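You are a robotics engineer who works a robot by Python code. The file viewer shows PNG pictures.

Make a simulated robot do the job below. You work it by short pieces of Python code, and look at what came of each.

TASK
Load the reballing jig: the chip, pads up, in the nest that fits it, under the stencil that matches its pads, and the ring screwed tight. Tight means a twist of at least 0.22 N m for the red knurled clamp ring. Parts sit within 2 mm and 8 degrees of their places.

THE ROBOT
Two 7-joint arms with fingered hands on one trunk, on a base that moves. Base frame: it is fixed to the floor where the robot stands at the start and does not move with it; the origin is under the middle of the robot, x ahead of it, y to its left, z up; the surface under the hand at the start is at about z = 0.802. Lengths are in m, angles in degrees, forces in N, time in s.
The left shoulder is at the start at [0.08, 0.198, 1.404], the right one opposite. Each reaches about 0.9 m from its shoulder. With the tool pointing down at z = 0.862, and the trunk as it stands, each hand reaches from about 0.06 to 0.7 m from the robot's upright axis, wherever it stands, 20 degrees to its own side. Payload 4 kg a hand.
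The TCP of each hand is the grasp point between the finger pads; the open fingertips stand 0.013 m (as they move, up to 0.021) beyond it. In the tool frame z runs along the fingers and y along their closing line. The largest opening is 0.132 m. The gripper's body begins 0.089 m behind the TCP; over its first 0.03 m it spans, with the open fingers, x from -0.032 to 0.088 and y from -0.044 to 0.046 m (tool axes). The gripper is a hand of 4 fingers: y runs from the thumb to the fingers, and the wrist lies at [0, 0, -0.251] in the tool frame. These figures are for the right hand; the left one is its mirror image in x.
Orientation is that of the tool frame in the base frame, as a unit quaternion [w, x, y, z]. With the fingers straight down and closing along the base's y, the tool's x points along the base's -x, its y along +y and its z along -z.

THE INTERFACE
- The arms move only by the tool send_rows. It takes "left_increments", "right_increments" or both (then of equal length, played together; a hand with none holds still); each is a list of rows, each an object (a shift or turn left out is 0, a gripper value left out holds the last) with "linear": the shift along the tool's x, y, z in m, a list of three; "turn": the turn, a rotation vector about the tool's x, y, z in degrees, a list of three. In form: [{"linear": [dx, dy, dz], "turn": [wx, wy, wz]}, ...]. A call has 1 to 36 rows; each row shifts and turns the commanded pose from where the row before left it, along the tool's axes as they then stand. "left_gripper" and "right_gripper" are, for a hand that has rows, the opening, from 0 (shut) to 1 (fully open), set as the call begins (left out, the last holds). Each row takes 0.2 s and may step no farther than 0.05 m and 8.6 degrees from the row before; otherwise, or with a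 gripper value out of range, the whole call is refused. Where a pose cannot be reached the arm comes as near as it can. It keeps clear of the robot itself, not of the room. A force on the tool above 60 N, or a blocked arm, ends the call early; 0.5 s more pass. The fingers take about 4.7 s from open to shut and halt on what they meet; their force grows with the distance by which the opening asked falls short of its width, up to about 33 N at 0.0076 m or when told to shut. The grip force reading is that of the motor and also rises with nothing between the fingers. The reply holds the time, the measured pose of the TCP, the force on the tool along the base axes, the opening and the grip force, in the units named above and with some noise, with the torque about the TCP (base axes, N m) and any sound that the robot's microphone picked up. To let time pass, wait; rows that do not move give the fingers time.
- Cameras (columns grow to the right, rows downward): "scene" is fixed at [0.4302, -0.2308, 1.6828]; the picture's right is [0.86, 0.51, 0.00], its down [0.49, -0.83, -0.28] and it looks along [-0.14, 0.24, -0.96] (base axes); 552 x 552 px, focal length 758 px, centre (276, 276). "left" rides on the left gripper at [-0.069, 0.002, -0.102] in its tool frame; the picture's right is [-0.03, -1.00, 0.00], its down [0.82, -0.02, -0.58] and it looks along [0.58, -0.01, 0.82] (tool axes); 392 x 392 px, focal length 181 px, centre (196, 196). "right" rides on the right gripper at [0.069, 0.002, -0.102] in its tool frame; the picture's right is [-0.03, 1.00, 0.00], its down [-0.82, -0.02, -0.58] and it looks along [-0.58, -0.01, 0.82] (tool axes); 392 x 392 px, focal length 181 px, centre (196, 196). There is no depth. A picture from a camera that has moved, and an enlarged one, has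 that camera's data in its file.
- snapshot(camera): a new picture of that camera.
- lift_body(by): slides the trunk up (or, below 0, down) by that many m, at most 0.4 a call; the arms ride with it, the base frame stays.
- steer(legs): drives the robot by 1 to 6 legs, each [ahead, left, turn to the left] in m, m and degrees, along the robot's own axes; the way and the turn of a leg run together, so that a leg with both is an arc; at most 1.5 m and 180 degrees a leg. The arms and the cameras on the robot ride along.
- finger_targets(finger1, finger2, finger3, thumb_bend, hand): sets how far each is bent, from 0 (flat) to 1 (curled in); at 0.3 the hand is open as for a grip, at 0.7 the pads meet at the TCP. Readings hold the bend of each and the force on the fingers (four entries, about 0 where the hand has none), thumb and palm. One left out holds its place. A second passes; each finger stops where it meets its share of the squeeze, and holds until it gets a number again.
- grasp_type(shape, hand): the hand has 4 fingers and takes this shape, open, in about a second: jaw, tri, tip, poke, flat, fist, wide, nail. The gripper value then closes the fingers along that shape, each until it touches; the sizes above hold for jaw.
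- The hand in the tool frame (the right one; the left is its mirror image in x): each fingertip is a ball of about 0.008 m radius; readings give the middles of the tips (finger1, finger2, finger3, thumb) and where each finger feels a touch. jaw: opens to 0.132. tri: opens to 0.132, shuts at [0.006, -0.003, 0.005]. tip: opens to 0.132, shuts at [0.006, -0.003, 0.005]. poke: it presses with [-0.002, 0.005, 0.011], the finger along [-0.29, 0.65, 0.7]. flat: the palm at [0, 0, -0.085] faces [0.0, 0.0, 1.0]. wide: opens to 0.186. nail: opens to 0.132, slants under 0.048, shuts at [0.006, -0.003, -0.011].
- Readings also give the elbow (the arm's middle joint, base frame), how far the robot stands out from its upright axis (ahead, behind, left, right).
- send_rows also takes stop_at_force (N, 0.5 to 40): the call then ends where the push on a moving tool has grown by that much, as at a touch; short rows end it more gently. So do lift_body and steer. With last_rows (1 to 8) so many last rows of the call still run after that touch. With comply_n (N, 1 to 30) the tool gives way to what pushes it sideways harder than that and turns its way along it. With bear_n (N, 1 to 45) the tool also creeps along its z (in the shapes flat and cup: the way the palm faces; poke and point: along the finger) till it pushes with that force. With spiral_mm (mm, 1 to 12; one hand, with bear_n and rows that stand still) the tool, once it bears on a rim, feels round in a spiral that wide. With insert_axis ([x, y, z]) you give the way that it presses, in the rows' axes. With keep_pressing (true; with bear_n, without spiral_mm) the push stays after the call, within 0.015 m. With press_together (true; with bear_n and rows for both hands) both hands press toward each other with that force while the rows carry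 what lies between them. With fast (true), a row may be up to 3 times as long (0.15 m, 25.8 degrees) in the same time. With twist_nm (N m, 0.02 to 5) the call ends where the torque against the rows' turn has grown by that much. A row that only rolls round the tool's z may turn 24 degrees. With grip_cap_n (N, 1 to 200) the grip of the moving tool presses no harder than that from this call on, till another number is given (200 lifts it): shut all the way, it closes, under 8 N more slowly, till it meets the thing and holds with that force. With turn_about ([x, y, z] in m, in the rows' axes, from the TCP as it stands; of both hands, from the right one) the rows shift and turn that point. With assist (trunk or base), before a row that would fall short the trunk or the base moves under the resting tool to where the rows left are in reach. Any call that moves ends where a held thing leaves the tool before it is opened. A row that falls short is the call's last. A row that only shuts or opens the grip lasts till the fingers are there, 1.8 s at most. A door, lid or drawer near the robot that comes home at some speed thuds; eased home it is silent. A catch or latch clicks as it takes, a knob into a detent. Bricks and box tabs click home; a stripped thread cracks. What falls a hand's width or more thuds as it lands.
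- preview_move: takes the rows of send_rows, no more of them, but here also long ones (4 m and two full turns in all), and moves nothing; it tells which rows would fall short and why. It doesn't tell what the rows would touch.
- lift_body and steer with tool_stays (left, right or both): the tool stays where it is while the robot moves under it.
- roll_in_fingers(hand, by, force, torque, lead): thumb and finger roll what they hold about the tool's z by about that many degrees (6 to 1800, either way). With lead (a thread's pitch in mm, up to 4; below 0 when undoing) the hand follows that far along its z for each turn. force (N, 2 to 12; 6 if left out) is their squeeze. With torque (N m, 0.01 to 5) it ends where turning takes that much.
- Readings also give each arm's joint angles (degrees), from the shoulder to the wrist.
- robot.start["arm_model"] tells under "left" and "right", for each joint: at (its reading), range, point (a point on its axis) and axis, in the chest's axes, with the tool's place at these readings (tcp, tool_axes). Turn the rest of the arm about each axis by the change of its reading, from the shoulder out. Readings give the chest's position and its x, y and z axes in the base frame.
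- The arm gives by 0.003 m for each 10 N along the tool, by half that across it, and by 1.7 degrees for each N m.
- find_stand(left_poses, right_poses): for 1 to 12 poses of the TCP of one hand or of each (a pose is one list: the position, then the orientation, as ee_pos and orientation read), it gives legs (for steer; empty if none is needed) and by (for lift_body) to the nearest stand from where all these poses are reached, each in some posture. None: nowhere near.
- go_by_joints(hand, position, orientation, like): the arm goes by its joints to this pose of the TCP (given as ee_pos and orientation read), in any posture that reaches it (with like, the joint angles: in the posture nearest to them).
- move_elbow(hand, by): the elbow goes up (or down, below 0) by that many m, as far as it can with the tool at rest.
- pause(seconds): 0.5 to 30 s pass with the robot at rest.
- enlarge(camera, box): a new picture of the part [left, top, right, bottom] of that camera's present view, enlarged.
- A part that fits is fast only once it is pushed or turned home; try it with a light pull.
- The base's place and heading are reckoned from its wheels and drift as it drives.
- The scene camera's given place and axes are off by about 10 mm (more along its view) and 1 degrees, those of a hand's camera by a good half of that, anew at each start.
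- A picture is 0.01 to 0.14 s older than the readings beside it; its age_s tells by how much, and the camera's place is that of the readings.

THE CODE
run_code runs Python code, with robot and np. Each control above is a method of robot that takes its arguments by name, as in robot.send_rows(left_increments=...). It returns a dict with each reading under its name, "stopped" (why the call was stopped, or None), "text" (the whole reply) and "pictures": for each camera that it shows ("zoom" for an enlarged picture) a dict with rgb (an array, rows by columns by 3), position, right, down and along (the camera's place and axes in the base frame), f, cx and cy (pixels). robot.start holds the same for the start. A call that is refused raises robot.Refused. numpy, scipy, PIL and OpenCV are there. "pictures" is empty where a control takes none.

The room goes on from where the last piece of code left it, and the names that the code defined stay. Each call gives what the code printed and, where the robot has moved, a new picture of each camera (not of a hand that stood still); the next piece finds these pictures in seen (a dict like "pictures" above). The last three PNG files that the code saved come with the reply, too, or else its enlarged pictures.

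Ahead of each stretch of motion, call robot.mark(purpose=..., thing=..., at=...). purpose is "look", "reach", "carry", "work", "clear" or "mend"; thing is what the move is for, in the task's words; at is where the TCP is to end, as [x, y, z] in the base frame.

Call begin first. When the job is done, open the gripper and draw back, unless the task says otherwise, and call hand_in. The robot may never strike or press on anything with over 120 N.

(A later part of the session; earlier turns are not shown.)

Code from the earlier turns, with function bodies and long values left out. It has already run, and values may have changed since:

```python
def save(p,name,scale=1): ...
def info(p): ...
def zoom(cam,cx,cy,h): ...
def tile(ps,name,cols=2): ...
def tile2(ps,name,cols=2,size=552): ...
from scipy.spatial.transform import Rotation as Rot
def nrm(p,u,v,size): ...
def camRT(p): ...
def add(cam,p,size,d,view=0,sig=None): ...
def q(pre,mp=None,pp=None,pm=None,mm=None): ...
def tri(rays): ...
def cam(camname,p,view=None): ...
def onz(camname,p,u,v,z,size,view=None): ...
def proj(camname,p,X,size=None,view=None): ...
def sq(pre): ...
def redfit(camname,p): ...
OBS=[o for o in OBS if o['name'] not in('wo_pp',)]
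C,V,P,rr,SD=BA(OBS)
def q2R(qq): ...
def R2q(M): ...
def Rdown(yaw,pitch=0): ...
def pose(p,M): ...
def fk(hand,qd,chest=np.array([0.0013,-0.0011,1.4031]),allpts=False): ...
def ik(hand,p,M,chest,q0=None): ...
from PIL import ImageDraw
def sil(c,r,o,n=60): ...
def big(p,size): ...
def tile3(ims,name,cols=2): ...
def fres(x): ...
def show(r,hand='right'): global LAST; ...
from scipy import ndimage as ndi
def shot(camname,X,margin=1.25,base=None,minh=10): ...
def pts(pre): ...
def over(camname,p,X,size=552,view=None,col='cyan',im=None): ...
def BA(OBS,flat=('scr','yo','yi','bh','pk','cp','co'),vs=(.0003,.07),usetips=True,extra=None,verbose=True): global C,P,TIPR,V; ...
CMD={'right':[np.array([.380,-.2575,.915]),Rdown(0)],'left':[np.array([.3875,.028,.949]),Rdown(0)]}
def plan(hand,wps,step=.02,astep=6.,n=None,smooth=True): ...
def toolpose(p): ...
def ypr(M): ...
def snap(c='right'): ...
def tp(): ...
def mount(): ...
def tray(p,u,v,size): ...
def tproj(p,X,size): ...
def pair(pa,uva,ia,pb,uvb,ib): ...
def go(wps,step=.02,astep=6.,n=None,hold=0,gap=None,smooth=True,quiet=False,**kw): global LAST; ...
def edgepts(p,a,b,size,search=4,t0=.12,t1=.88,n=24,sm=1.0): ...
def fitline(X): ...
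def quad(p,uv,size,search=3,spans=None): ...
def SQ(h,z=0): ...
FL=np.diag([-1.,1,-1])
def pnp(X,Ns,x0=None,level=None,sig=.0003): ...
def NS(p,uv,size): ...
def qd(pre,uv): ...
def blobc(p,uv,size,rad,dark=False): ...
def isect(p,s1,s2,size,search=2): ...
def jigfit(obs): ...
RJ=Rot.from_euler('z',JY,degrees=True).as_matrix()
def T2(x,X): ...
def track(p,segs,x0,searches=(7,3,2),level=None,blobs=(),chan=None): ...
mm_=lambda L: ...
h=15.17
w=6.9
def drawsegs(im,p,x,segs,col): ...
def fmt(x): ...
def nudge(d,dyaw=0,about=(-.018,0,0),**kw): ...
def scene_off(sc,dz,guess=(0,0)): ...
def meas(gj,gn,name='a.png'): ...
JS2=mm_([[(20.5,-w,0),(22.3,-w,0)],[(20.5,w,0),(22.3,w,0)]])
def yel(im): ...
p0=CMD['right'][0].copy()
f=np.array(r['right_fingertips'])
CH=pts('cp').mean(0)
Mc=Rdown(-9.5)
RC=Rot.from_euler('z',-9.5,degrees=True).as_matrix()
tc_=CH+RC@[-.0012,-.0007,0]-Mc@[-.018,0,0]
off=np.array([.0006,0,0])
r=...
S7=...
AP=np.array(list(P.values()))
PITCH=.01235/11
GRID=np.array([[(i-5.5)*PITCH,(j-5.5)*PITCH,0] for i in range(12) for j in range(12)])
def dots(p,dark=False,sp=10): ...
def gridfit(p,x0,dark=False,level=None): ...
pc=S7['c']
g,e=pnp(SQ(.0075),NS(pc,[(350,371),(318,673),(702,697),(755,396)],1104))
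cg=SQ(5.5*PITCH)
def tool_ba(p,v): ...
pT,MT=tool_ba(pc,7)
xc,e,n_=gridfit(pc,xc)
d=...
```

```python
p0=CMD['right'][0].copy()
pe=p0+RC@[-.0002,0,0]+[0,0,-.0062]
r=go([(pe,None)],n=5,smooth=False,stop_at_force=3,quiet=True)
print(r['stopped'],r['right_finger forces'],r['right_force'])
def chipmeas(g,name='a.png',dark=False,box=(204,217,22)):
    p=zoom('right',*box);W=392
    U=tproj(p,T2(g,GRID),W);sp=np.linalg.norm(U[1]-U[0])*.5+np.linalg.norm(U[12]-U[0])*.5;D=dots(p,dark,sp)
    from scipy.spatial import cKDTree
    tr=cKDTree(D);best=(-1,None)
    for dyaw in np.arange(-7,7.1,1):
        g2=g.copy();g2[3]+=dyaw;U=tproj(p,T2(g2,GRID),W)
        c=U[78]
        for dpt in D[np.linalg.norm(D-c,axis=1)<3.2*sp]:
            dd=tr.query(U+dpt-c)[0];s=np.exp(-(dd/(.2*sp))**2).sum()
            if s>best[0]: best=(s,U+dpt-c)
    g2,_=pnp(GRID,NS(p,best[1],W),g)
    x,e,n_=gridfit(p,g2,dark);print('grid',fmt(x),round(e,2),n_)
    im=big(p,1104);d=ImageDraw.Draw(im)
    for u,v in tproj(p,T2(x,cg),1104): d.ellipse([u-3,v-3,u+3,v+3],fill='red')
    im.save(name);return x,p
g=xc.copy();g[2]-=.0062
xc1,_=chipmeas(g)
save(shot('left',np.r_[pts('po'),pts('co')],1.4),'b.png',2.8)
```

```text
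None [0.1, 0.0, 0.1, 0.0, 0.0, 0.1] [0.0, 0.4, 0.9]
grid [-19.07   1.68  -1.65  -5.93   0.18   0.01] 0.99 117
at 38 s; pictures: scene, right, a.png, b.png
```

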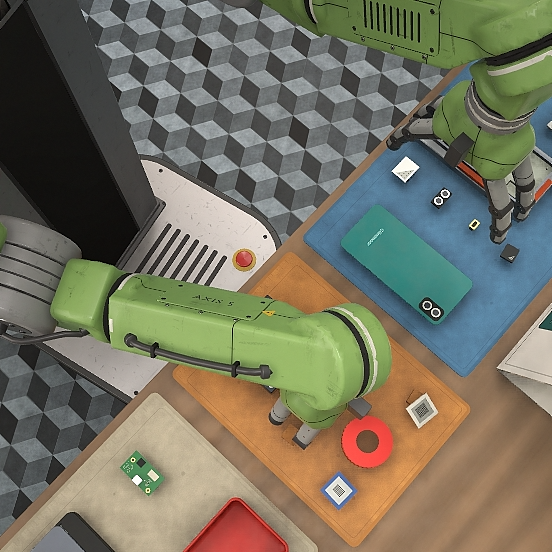

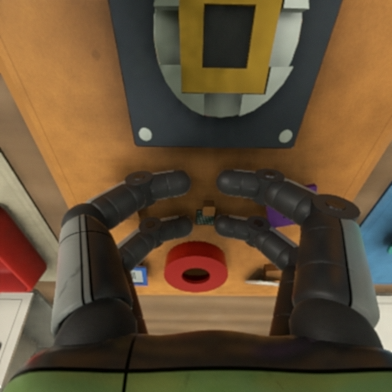

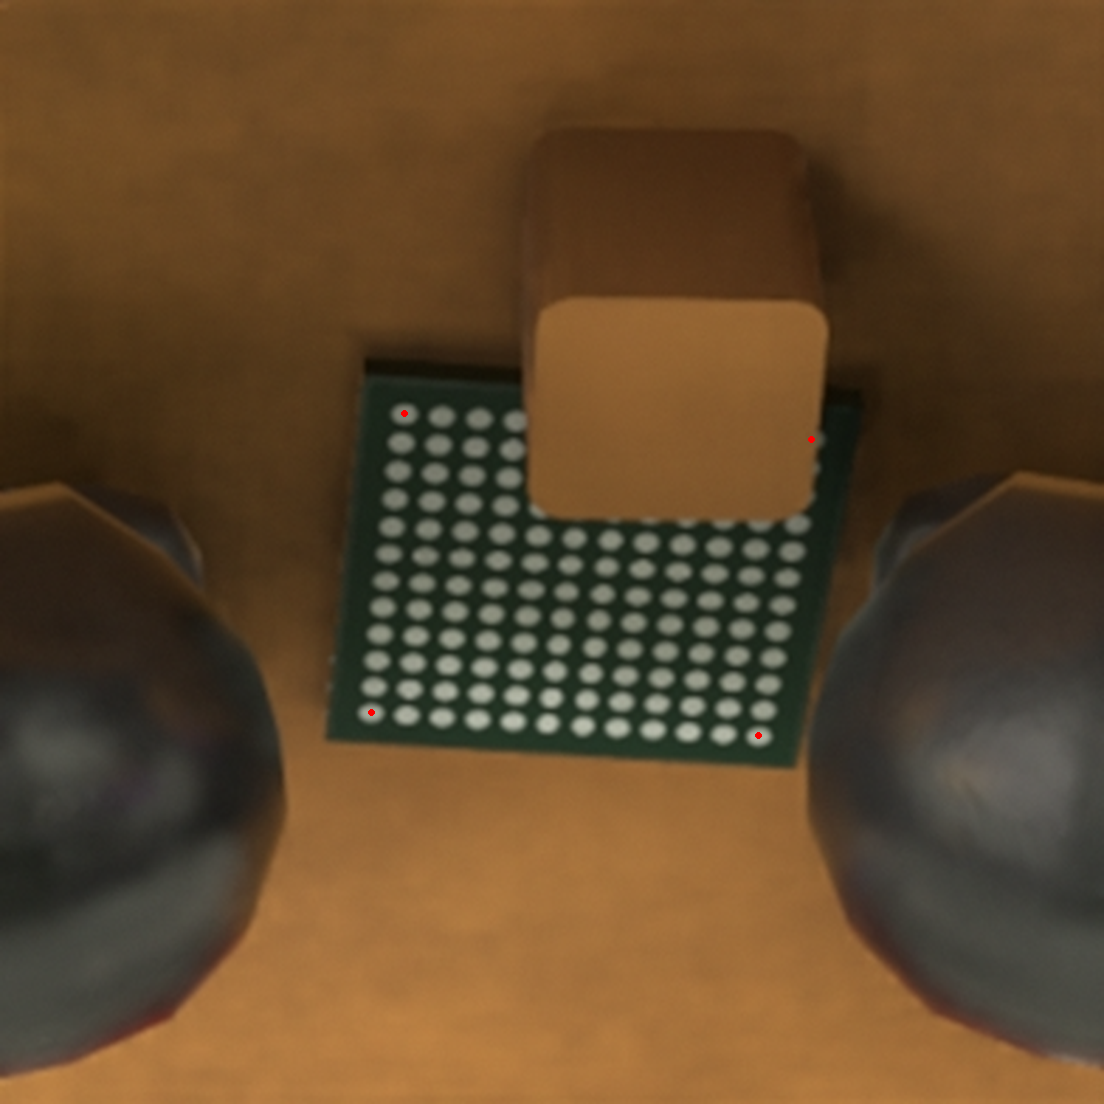

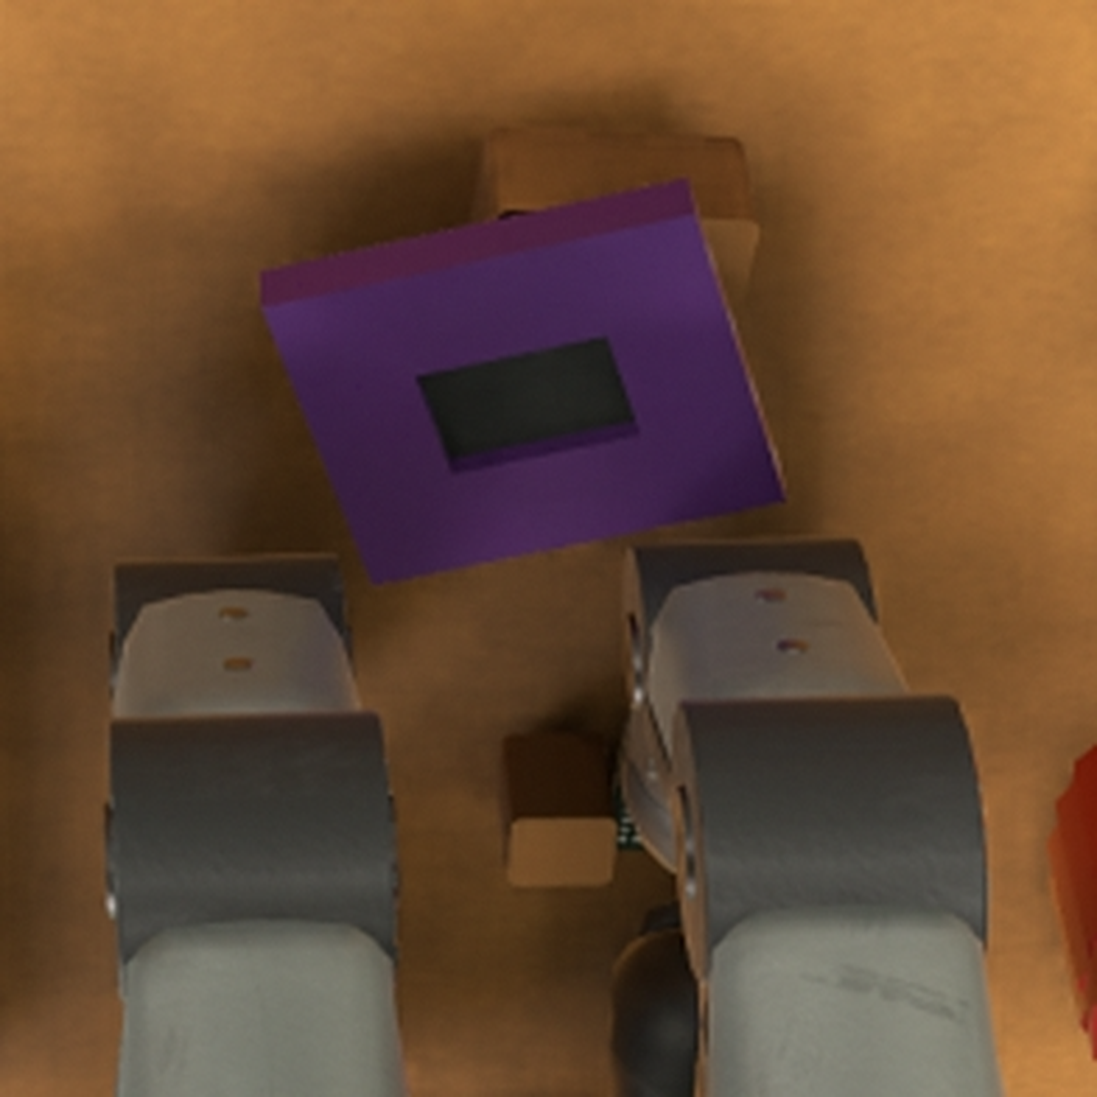

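```python
keepxy=CMD['right'][0][:2].copy()
r=go(None,hold=5,bear_n=3)
T_=r.get('right_touch') or []
ok=any(t is not None for t in T_) and all(t is None or (abs(t[1])<.022 and t[2]>-.007) for t in T_)
print('ok',ok)
if ok:
    r=go(None,hold=6,gap=0,grip_cap_n=5,bear_n=3)
CMD['right'][0][:2]=keepxy
g=xc1.copy();g[2]=-.004
if ok: g[1]=0;g[3]=-2
xc2,_=chipmeas(g)
```

```text
t 39.0 stopped: None
   ee_pos [0.4167, -0.1068, 0.7991]
   orientation [0.001, 0.085, 0.996, -0.001]
   force [0.5, -1.1, 2.5]
   ft_torque [-0.04, 0.03, -0.01]
   finger_gap 0.0147
   grasp_force 0.0
   finger forces [0.8, 0.3, 0.9, 0.0, 1.5, 0.0]
   fingertips [[0.0179, 0.015, -0.0117], [-0.0174, 0.0158, -0.011], [-0.0181, -0.0155, -0.0107], [0.018, -0.0156, -0.0111]]
   joint angles [-15.3, -18.6, 40.6, 82.8, 131.5, 132.1, 66.6]
  * left_mean force [-0.18, 0.02, -0.1]
  * right_mean force [0.04, -0.27, 1.82]
  * right_touch [[0.0178, 0.0151, -0.0033], [-0.0179, 0.0162, -0.0028], [-0.0181, -0.0151, -0.0022], [0.0192, -0.0145, -0.0024]]
  * right joints allow a turn about the tool's z of [110.0, -250.0]
   cmd [ 0.4167 -0.1068  0.7991] [-9.5  0.   0. ] cam [ 0.4168 -0.1065  0.7979] [-9.59 -0.32 -0.01]
ok True
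t 41.2 stopped: None
   ee_pos [0.4168, -0.107, 0.7988]
   orientation [0.001, 0.086, 0.996, 0.0]
   force [0.1, 0.3, 2.9]
   ft_torque [-0.03, 0.0, -0.04]
   finger_gap 0.0024
   grasp_force 5.2
   finger forces [0.0, 8.2, 5.1, 0.0, 0.1, 0.1]
   fingertips [[0.0183, 0.0052, -0.0111], [-0.0176, 0.0113, -0.0109], [-0.0185, -0.012, -0.0113], [0.0179, -0.007, -0.0114]]
   joint angles [-15.2, -18.6, 40.6, 82.8, 131.5, 132.0, 66.6]
  * left_mean force [0.12, -0.25, 0.08]
  * right_mean force [0.03, 0.05, 2.74]
  * right_touch [None, [-0.0181, 0.0075, -0.005], [-0.0192, -0.0078, -0.0043], None]
  * right joints allow a turn about the tool's z of [110.0, -250.0]
   cmd [ 0.4168 -0.107   0.7988] [-9.5  0.   0. ] cam [ 0.4169 -0.1066  0.7976] [-9.62 -0.32 -0.03]
grid [-19.4    1.39  -4.7   -0.1   -0.45   1.83] 1.25 84
at 41 s; pictures: scene, right, a.png
```

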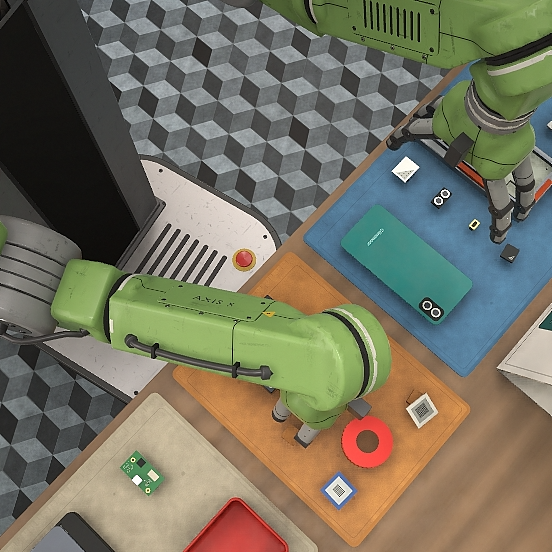

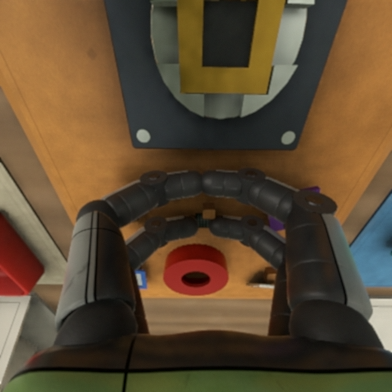

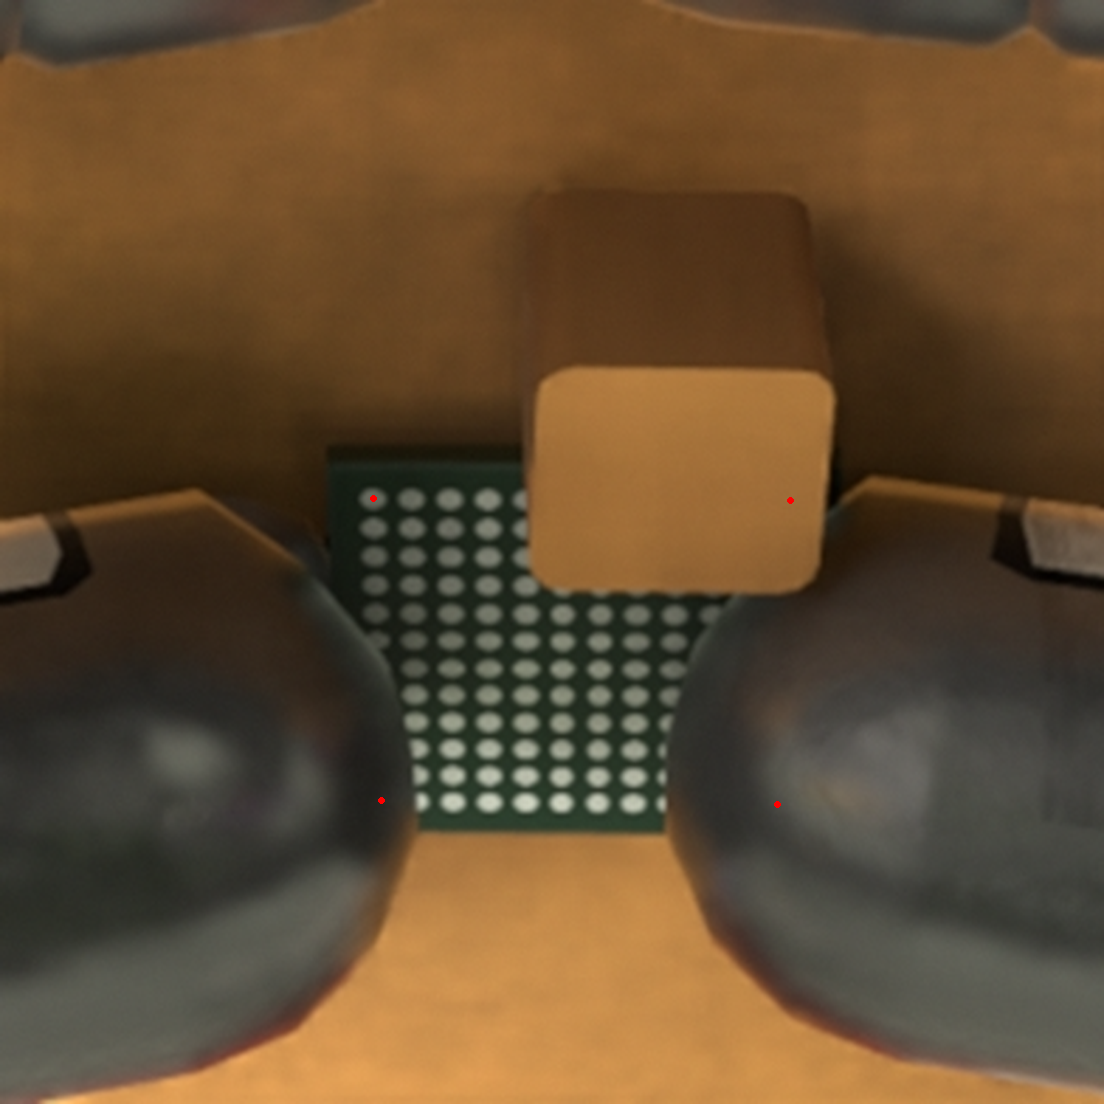

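```python
CMD['right'][0][2]=.7975
p0=CMD['right'][0].copy()
robot.mark(purpose='carry',thing='chip into the yellow nest',at=[.317,-.083,.829])
r=go([(p0+[0,0,.016],None)],step=.006)
g=xc2.copy();g[2]=-.004
xc3,_=chipmeas(g)
```

```text
t 42.4 stopped: stopped in row 3 (right hand): the held thing left the tool; the commanded pose is now the measured one
   ee_pos [0.4148, -0.1066, 0.8066]
   orientation [0.002, 0.084, 0.996, 0.0]
   force [-0.6, -0.7, 0.4]
   ft_torque [0.01, -0.03, 0.01]
   finger_gap 0.0016
   grasp_force 2.6
   finger forces [0.0, 10.9, 6.6, 0.0, 0.1, 0.0]
   fingertips [[0.0183, 0.0052, -0.0111], [-0.0176, 0.0113, -0.0109], [-0.0177, -0.0093, -0.0123], [0.0179, -0.007, -0.0114]]
   joint angles [-15.2, -19.2, 41.9, 83.2, 130.3, 133.9, 65.3]
  * right_touch [None, [-0.0181, 0.0093, -0.0056], [-0.0183, -0.0057, -0.0046], None]
  * right joints allow a turn about the tool's z of [110.0, -250.0]
  * stopped in row 3 (right hand) the held thing left the tool; the commanded pose is now the measured one
   cmd [ 0.4148 -0.1066  0.8066] [-9.5  0.   0. ] cam [ 0.4165 -0.1066  0.8065] [-9.51 -0.24  0.02]
grid [-19.33  -0.17  -5.45  -0.27  -0.4   -1.48] 1.19 83
at 42 s; pictures: scene, right, a.png
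```

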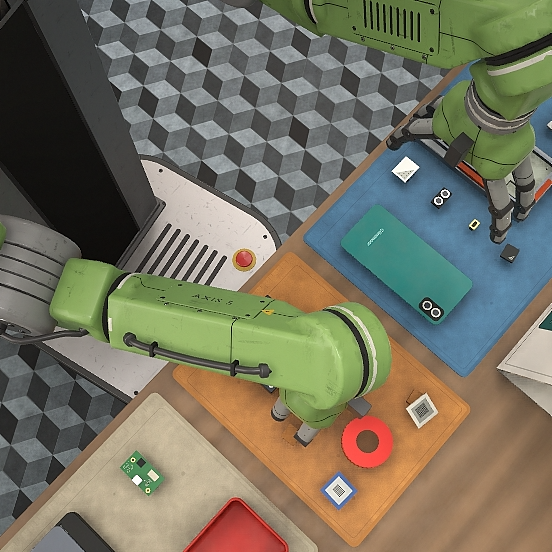

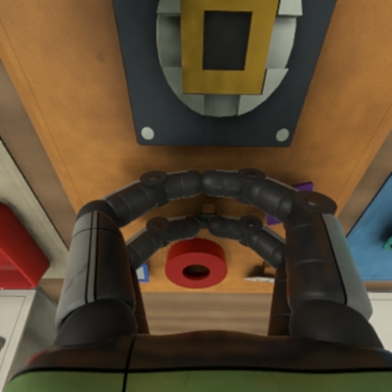

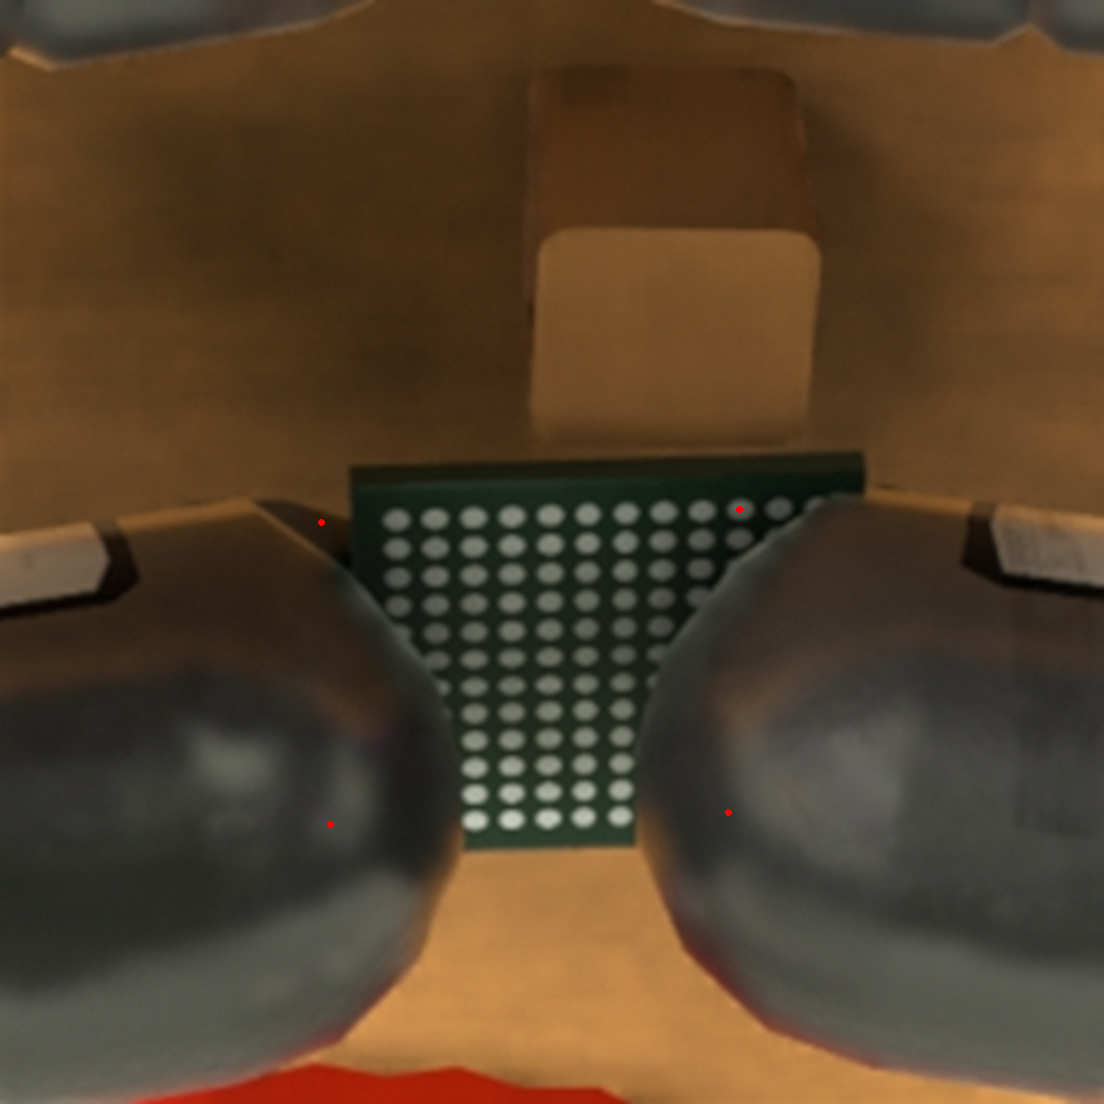

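```python
xc3[1]+=2*PITCH;xc3[2]+=.00006
CMD['right']=[np.array([.4167,-.1070,.8065]),Rdown(-9.55,-.15)]
p0=CMD['right'][0].copy();PK=pts('pk').mean(0)
Mj=Rdown(-11.6)
hov=PK+RJ@[0,-.00015,0]+[0,0,-.0018+.0062]-Mj@xc3[:3]+[.0003,0,0]
print(hov)
r=go([(p0+[0,0,.02],None),(p0+[-.008,.002,.034],Rdown(-10)),(hov+[.02,-.004,.010],Mj),(hov+[.003,0,.006],None),(hov,None)],step=.014,hold=1)
def chipmeas2(g,name='a.png'):
    p=zoom('right',205,216,32)
    x,e,n_=gridfit(p,g);print('grid',fmt(x),round(e,2),n_)
    return x,p
xc4,pb=chipmeas2(xc3)
im=big(pb,1104).point(lambda v:int(255*(v/255)**.6));d=ImageDraw.Draw(im)
for u,v in tproj(pb,T2(xc4,cg),1104): d.ellipse([u-3,v-3,u+3,v+3],fill='red')
im.save('a.png');sc=zoom('scene',272,346,24);save(sc,'b.png',2)
```

```text
[ 0.3163 -0.0848  0.8325]
t 45.2 stopped: None
   ee_pos [0.3154, -0.0844, 0.8323]
   orientation [0.001, 0.102, 0.995, 0.001]
   force [0.1, -0.1, 0.0]
   ft_torque [0.01, -0.01, 0.01]
   finger_gap 0.0019
   grasp_force 3.4
   finger forces [0.0, 10.0, 6.1, 0.0, 0.0, 0.0]
   fingertips [[0.0183, 0.0052, -0.0111], [-0.0176, 0.0113, -0.0109], [-0.0177, -0.0093, -0.0123], [0.0184, -0.0077, -0.0104]]
   joint angles [-25.9, -36.5, 45.2, 101.3, 124.6, 142.0, 72.1]
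  * right_touch [None, [-0.0177, 0.0093, -0.0047], [-0.0183, -0.0051, -0.005], None]
  * right joints allow a turn about the tool's z of [110.0, -260.0]
   cmd [ 0.3163 -0.0848  0.8325] [-11.6   0.    0. ] cam [ 0.3158 -0.0826  0.8316] [-11.4   -0.01   0.1 ]
grid [-19.25   2.11  -5.43  -0.27  -0.38  -1.71] 1.24 85
at 45 s; pictures: scene, right, a.png, b.png
```

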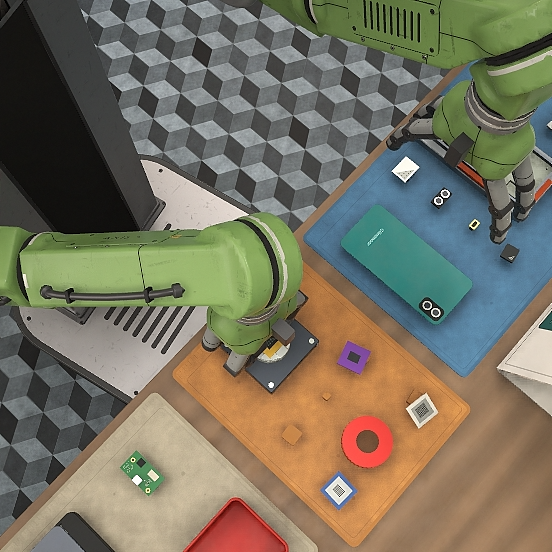

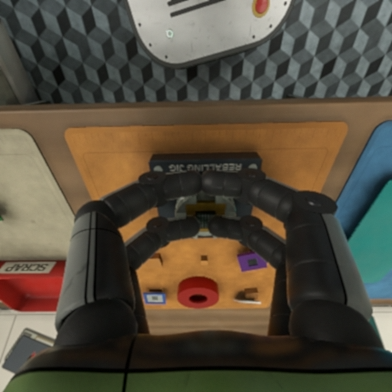

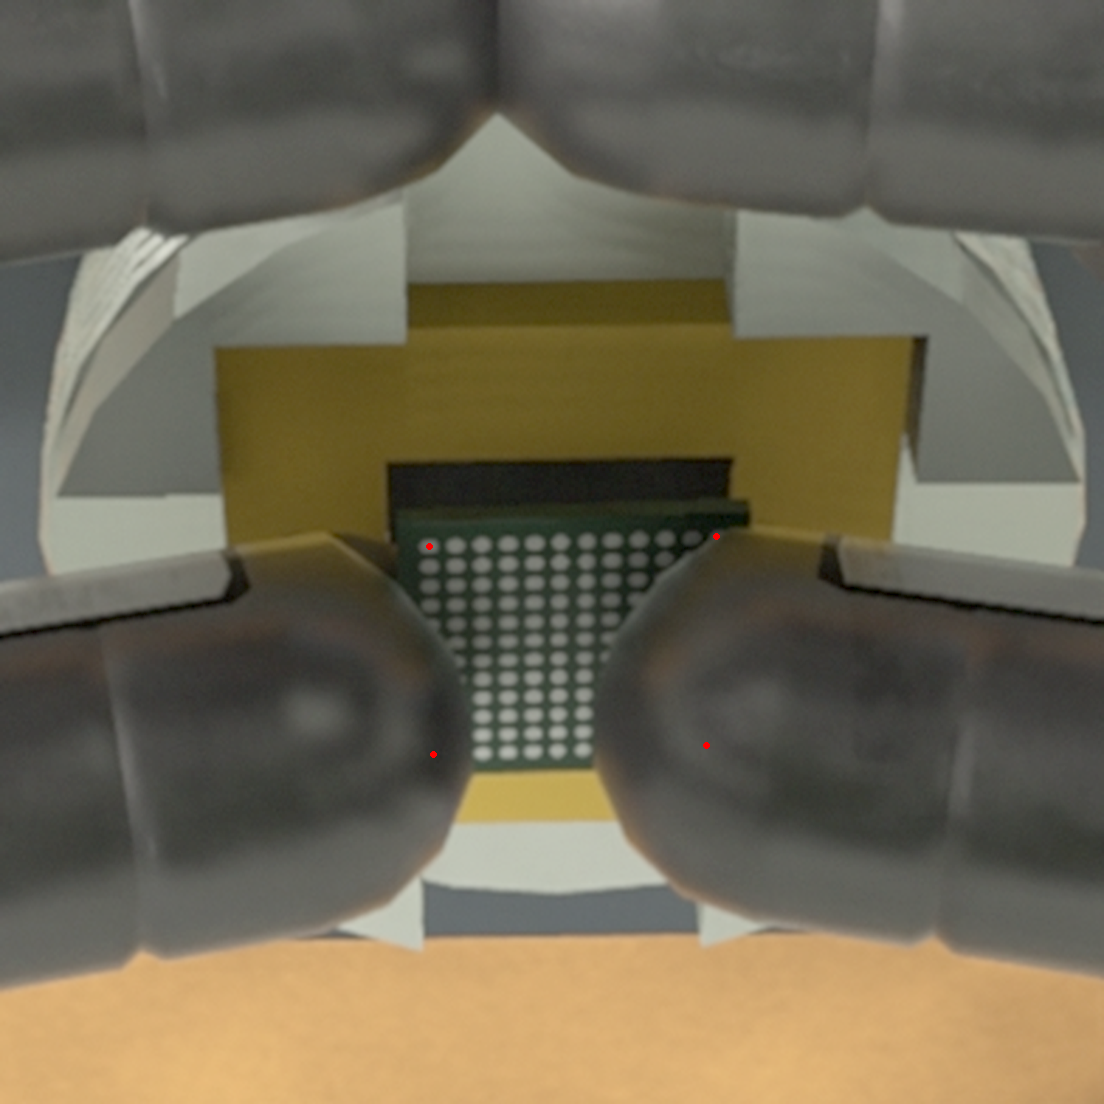

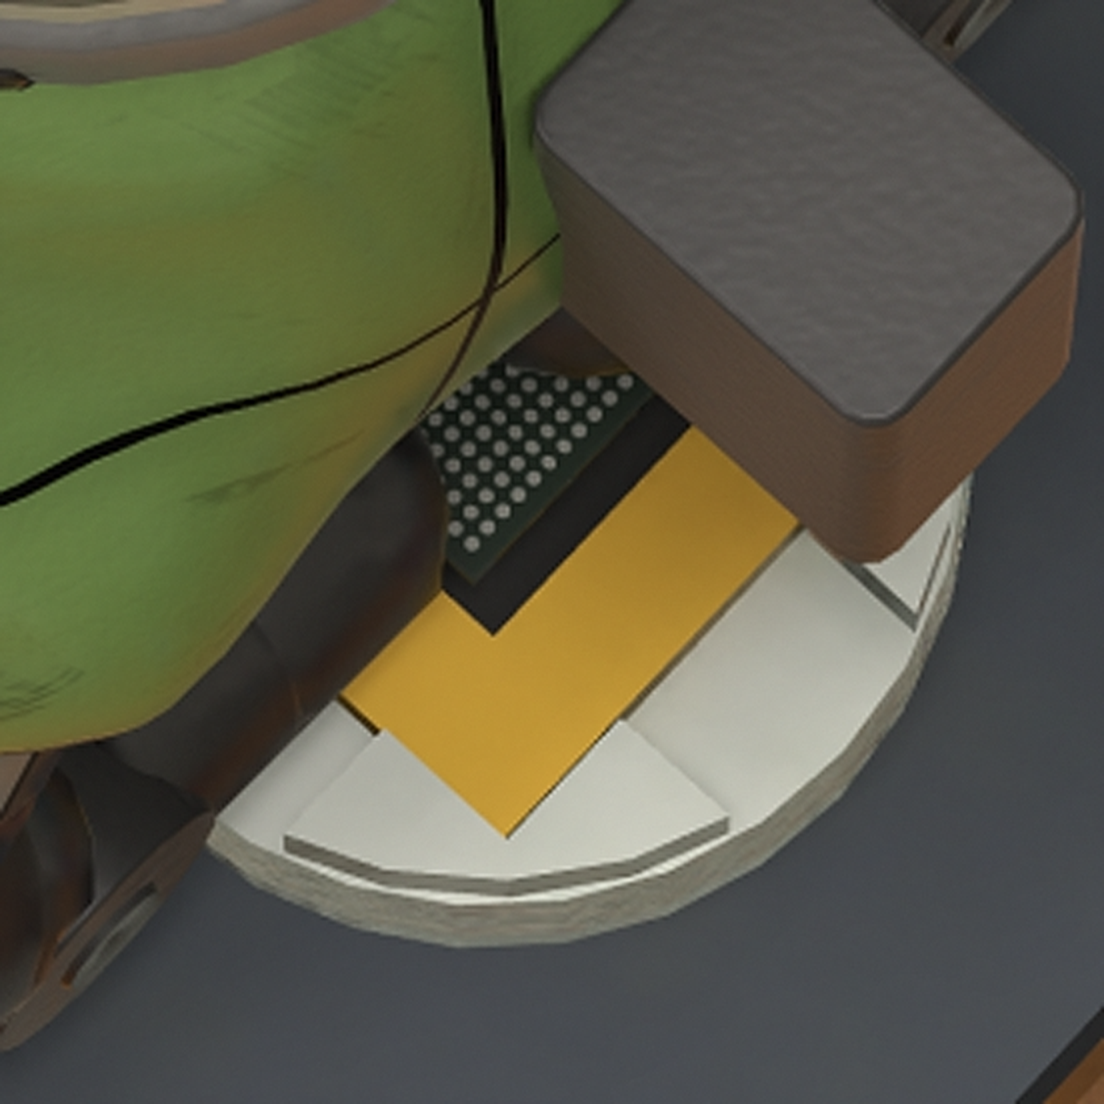

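```python
X=np.array([(-h,-h,0),(-h,h,0),(-h,-w,0),(-h,w,0),(-w,-h,0),(-w,h,0),(-w,-22.55,0),(-w,22.55,0),(22.55,-w,0),(22.55,w,0)])/1000
gj,e=pnp(X,NS(pb,[(214,347),(929,335),(406,344),(735,338),(220,493),(918,483),(56,497),(1080,482),(423,952),(702,948)],1104));print(fmt(gj),e)
JS3=mm_([[(-h,-14.5,0),(-h,-7.5,0)],[(-h,7.5,0),(-h,14,0)],[(-15.5,-w,0),(-20,-w,0)],[(-15.5,w,0),(-20,w,0)],[(-w,-16.5,0),(-w,-22,0)],[(-w,16.5,0),(-w,22,0)],[(-14.5,-h,0),(-7.5,-h,0)],[(-14.5,h,0),(-10,h,0)]])+JS2
xj8,e=track(pb,JS3,gj,(2,1.5),level=np.array([0,-.1,.15]));print('jig',fmt(xj8),e)
def chip_off(pb,sc,xc,xj):
    zn=xj[2]+.0018
    # pocket's near corners in the hand camera
    def U(x,y): return tproj(pb,T2(xj,np.array([x-.1,y-.15,-1.8])/1000),1104)[0]
    a=isect(pb,(U(-7.7,-7.7),U(-7.7,7.7)),(U(-7.7,-7.7),U(-6,-7.7)),1104,3);b=isect(pb,(U(-7.7,-7.7),U(-7.7,7.7)),(U(-7.7,7.7),U(-6.3,7.7)),1104,3)
    Q=[]
    for uv in(a,b):
        o,d=tray(pb,*uv,1104);Q.append(o+d*(zn-o[2])/d[2])
    Q=np.array(Q);cen=Q.mean(0)-[.0077,0,0]
    print('pocket corners',a,b,Q*1000,'yaw',np.degrees(np.arctan2(Q[1,0]-Q[0,0],Q[1,1]-Q[0,1])))
    print('hand cam: chip-pocket',FL@(xc[:3]-cen)*1000)
    return zn-xc[2]
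dz=chip_off(pb,sc,xc4,xj8)
ZN=PK[2]-.0018
pc_=isect(sc,((445,592),(493,636)),((493,636),(690,427)),1104);POC=onz('scene',sc,*pc_,ZN,1104)-RJ@[.0077,-.0077,0];print('pocket centre rel. jig',RJ.T@(POC-PK)*1000)
def scene_chip(sc,dz,uv):
    D=(dots(sc,False,11)+.5)*2-.5;c=D[np.linalg.norm(D-uv,axis=1).argmin()]
    return c,(RJ.T@(onz('scene',sc,*c,ZN+dz,1104)-POC))*1000-np.array([5.5,-5.5,0])*PITCH*1000
print('scene',scene_chip(sc,dz,(471,543)))
```

```text
[-20.16   2.06  -1.77  -0.23  -0.14  -0.1 ] 1.7680711374093425
jig [-20.09   2.05  -1.84  -0.1   -0.05   0.03] 0.1538149225424203
pocket corners [384.8723 459.0164] [735.258  453.4792] [[-12.7346  -5.9578  -0.04  ]
 [-12.7673   9.5398  -0.04  ]] yaw -0.12101169206939712
hand cam: chip-pocket [-1.2055  0.3221  5.3859]
pocket centre rel. jig [-0.0782 -0.2923 -1.8   ]
scene (array([471.7669, 543.2979]), array([-1.6981,  0.4787,  5.3859]))
at 45 s; pictures: none, as the robot has not moved
```

```python
mv=np.array([1.62,-.38,-2.2])
r=nudge(mv,.1,n=3,hold=2)
def chip_all(gj,gc,goff):
    xc,pb=chipmeas2(gc)
    xj,e=track(pb,JS3[:6],gj,(9,5),level=np.array([0,-.1,.05]))
    xj,e=track(pb,JS3,xj,(2,1.5),level=np.array([0,-.1,.15]));print('jig',fmt(xj),e)
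    sc=zoom('scene',272,346,24);save(sc,'b.png',2)
    drawsegs(big(pb,1104).point(lambda v:int(255*(v/255)**.6)),pb,xj,JS3,'cyan').save('a.png')
    d=FL@(xc[:3]-xj[:3])*1000-(FL@(xc4[:3]-xj8[:3])*1000-[-1.62,.38,5.87]);print('hand cam (tied)',d,(xc-xj)[3:])
    uv=proj('scene',sc,POC+RJ@(d/1000+np.array([5.5,-5.5,0])*PITCH),1104)[0]
    print('scene',uv,scene_chip(sc,d[2]/1000,uv))
    return xj,xc
g=xj8.copy();g[:3]-=FL@mv/1000
xj9,xc5=chip_all(g,xc4,0)
```

```text
t 46.3 stopped: None
   ee_pos [0.317, -0.0851, 0.8282]
   orientation [0.001, 0.102, 0.995, 0.001]
   force [-0.3, 0.8, 0.1]
   ft_torque [0.05, 0.02, 0.01]
   finger_gap 0.0019
   grasp_force 3.3
   finger forces [0.0, 9.9, 6.2, 0.0, 0.0, 0.0]
   fingertips [[0.0183, 0.0052, -0.0111], [-0.0176, 0.0113, -0.0109], [-0.0177, -0.0093, -0.0123], [0.0184, -0.0077, -0.0104]]
   joint angles [-25.3, -36.1, 44.8, 101.1, 125.1, 141.4, 72.0]
  * left_mean force [0.17, -0.2, -0.04]
  * right_mean force [-0.2, -0.26, -0.06]
  * right_touch [None, [-0.0182, 0.0092, -0.0053], [-0.0183, -0.005, -0.0055], None]
  * right joints allow a turn about the tool's z of [110.0, -260.0]
   cmd [ 0.3178 -0.0856  0.8303] [-11.5   0.    0. ] cam [ 0.3169 -0.0857  0.8293] [-11.57  -0.06   0.09]
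grid [-19.17   2.11  -5.51  -0.28  -0.33  -1.71] 1.16 84
jig [-18.02   2.93  -4.02  -0.11  -0.02  -0.1 ] 0.12199106236306247
hand cam (tied) [ 0.3817 -0.5019  3.7716] [-0.1707 -0.3176 -1.6105]
scene [489.4459 591.7195] (array([491.4232, 594.2115]), array([ 0.5394, -0.5277,  3.7716]))
at 46 s; pictures: scene, b.png, a.png
```

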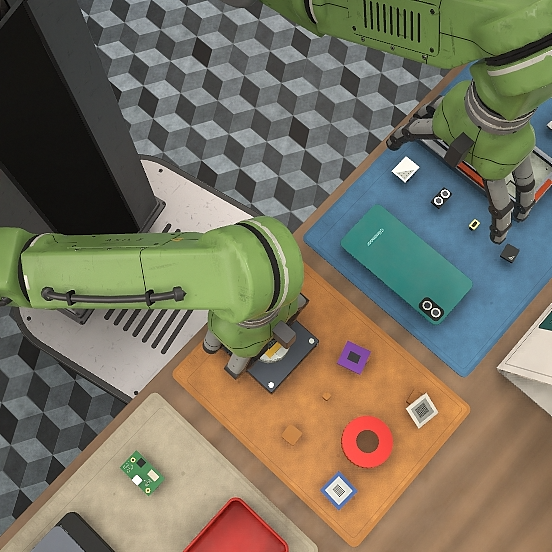

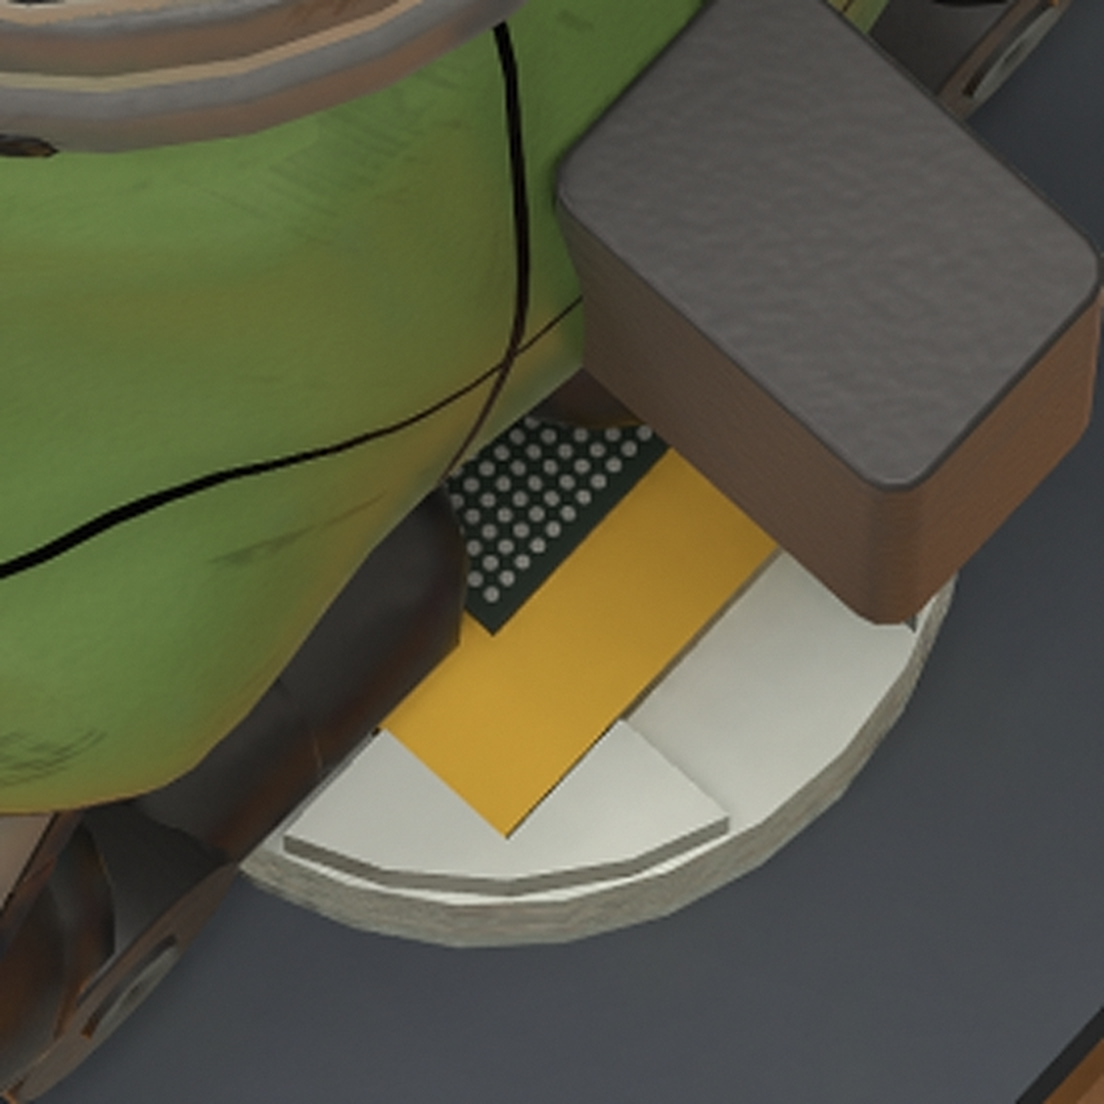

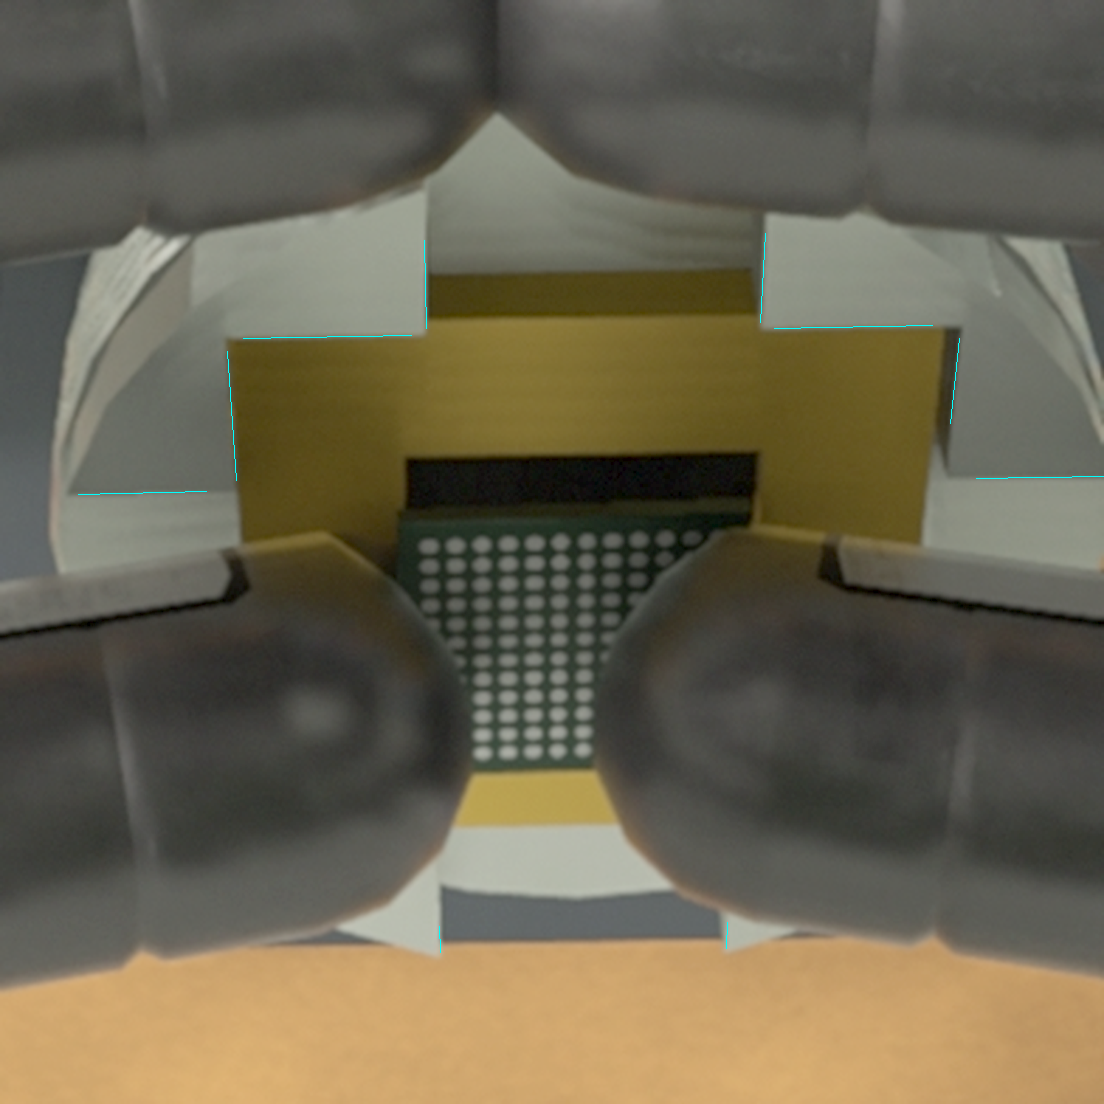

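```python
mv=np.array([-.42,.7,-.8])
r=nudge(mv,.1,n=2,hold=2)
g=xj9.copy();g[:3]-=FL@mv/1000
xj10,xc6=chip_all(g,xc5,0)
```

```text
t 47.2 stopped: None
   ee_pos [0.3183, -0.0832, 0.8294]
   orientation [0.001, 0.102, 0.995, 0.001]
   force [0.5, 0.1, 0.2]
   ft_torque [0.02, -0.01, 0.0]
   finger_gap 0.0018
   grasp_force 3.1
   finger forces [0.0, 10.0, 6.1, 0.0, 0.0, 0.0]
   fingertips [[0.0183, 0.0052, -0.0111], [-0.0176, 0.0113, -0.0109], [-0.0177, -0.0093, -0.0123], [0.0184, -0.0077, -0.0104]]
   joint angles [-25.5, -35.9, 44.6, 101.0, 125.2, 141.3, 72.3]
  * left_mean force [-0.41, -0.32, 0.13]
  * right_mean force [-0.06, 0.0, -0.39]
  * right_touch [None, [-0.0174, 0.01, -0.005], [-0.0183, -0.0056, -0.0056], None]
  * right joints allow a turn about the tool's z of [110.0, -260.0]
   cmd [ 0.3175 -0.0848  0.8295] [-11.4   0.    0. ] cam [ 0.3177 -0.0838  0.828 ] [-11.58  -0.04   0.13]
grid [-19.2    2.11  -5.47  -0.28  -0.36  -1.72] 1.15 84
jig [-17.88   1.85  -4.94  -0.13   0.01  -0.16] 0.14870289173302806
hand cam (tied) [0.5502 0.571  2.8167] [-0.1452 -0.37   -1.5626]
scene [506.741 581.948] (array([507.7478, 582.835 ]), array([0.6175, 0.572 , 2.8167]))
at 47 s; pictures: scene, b.png, a.png
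```

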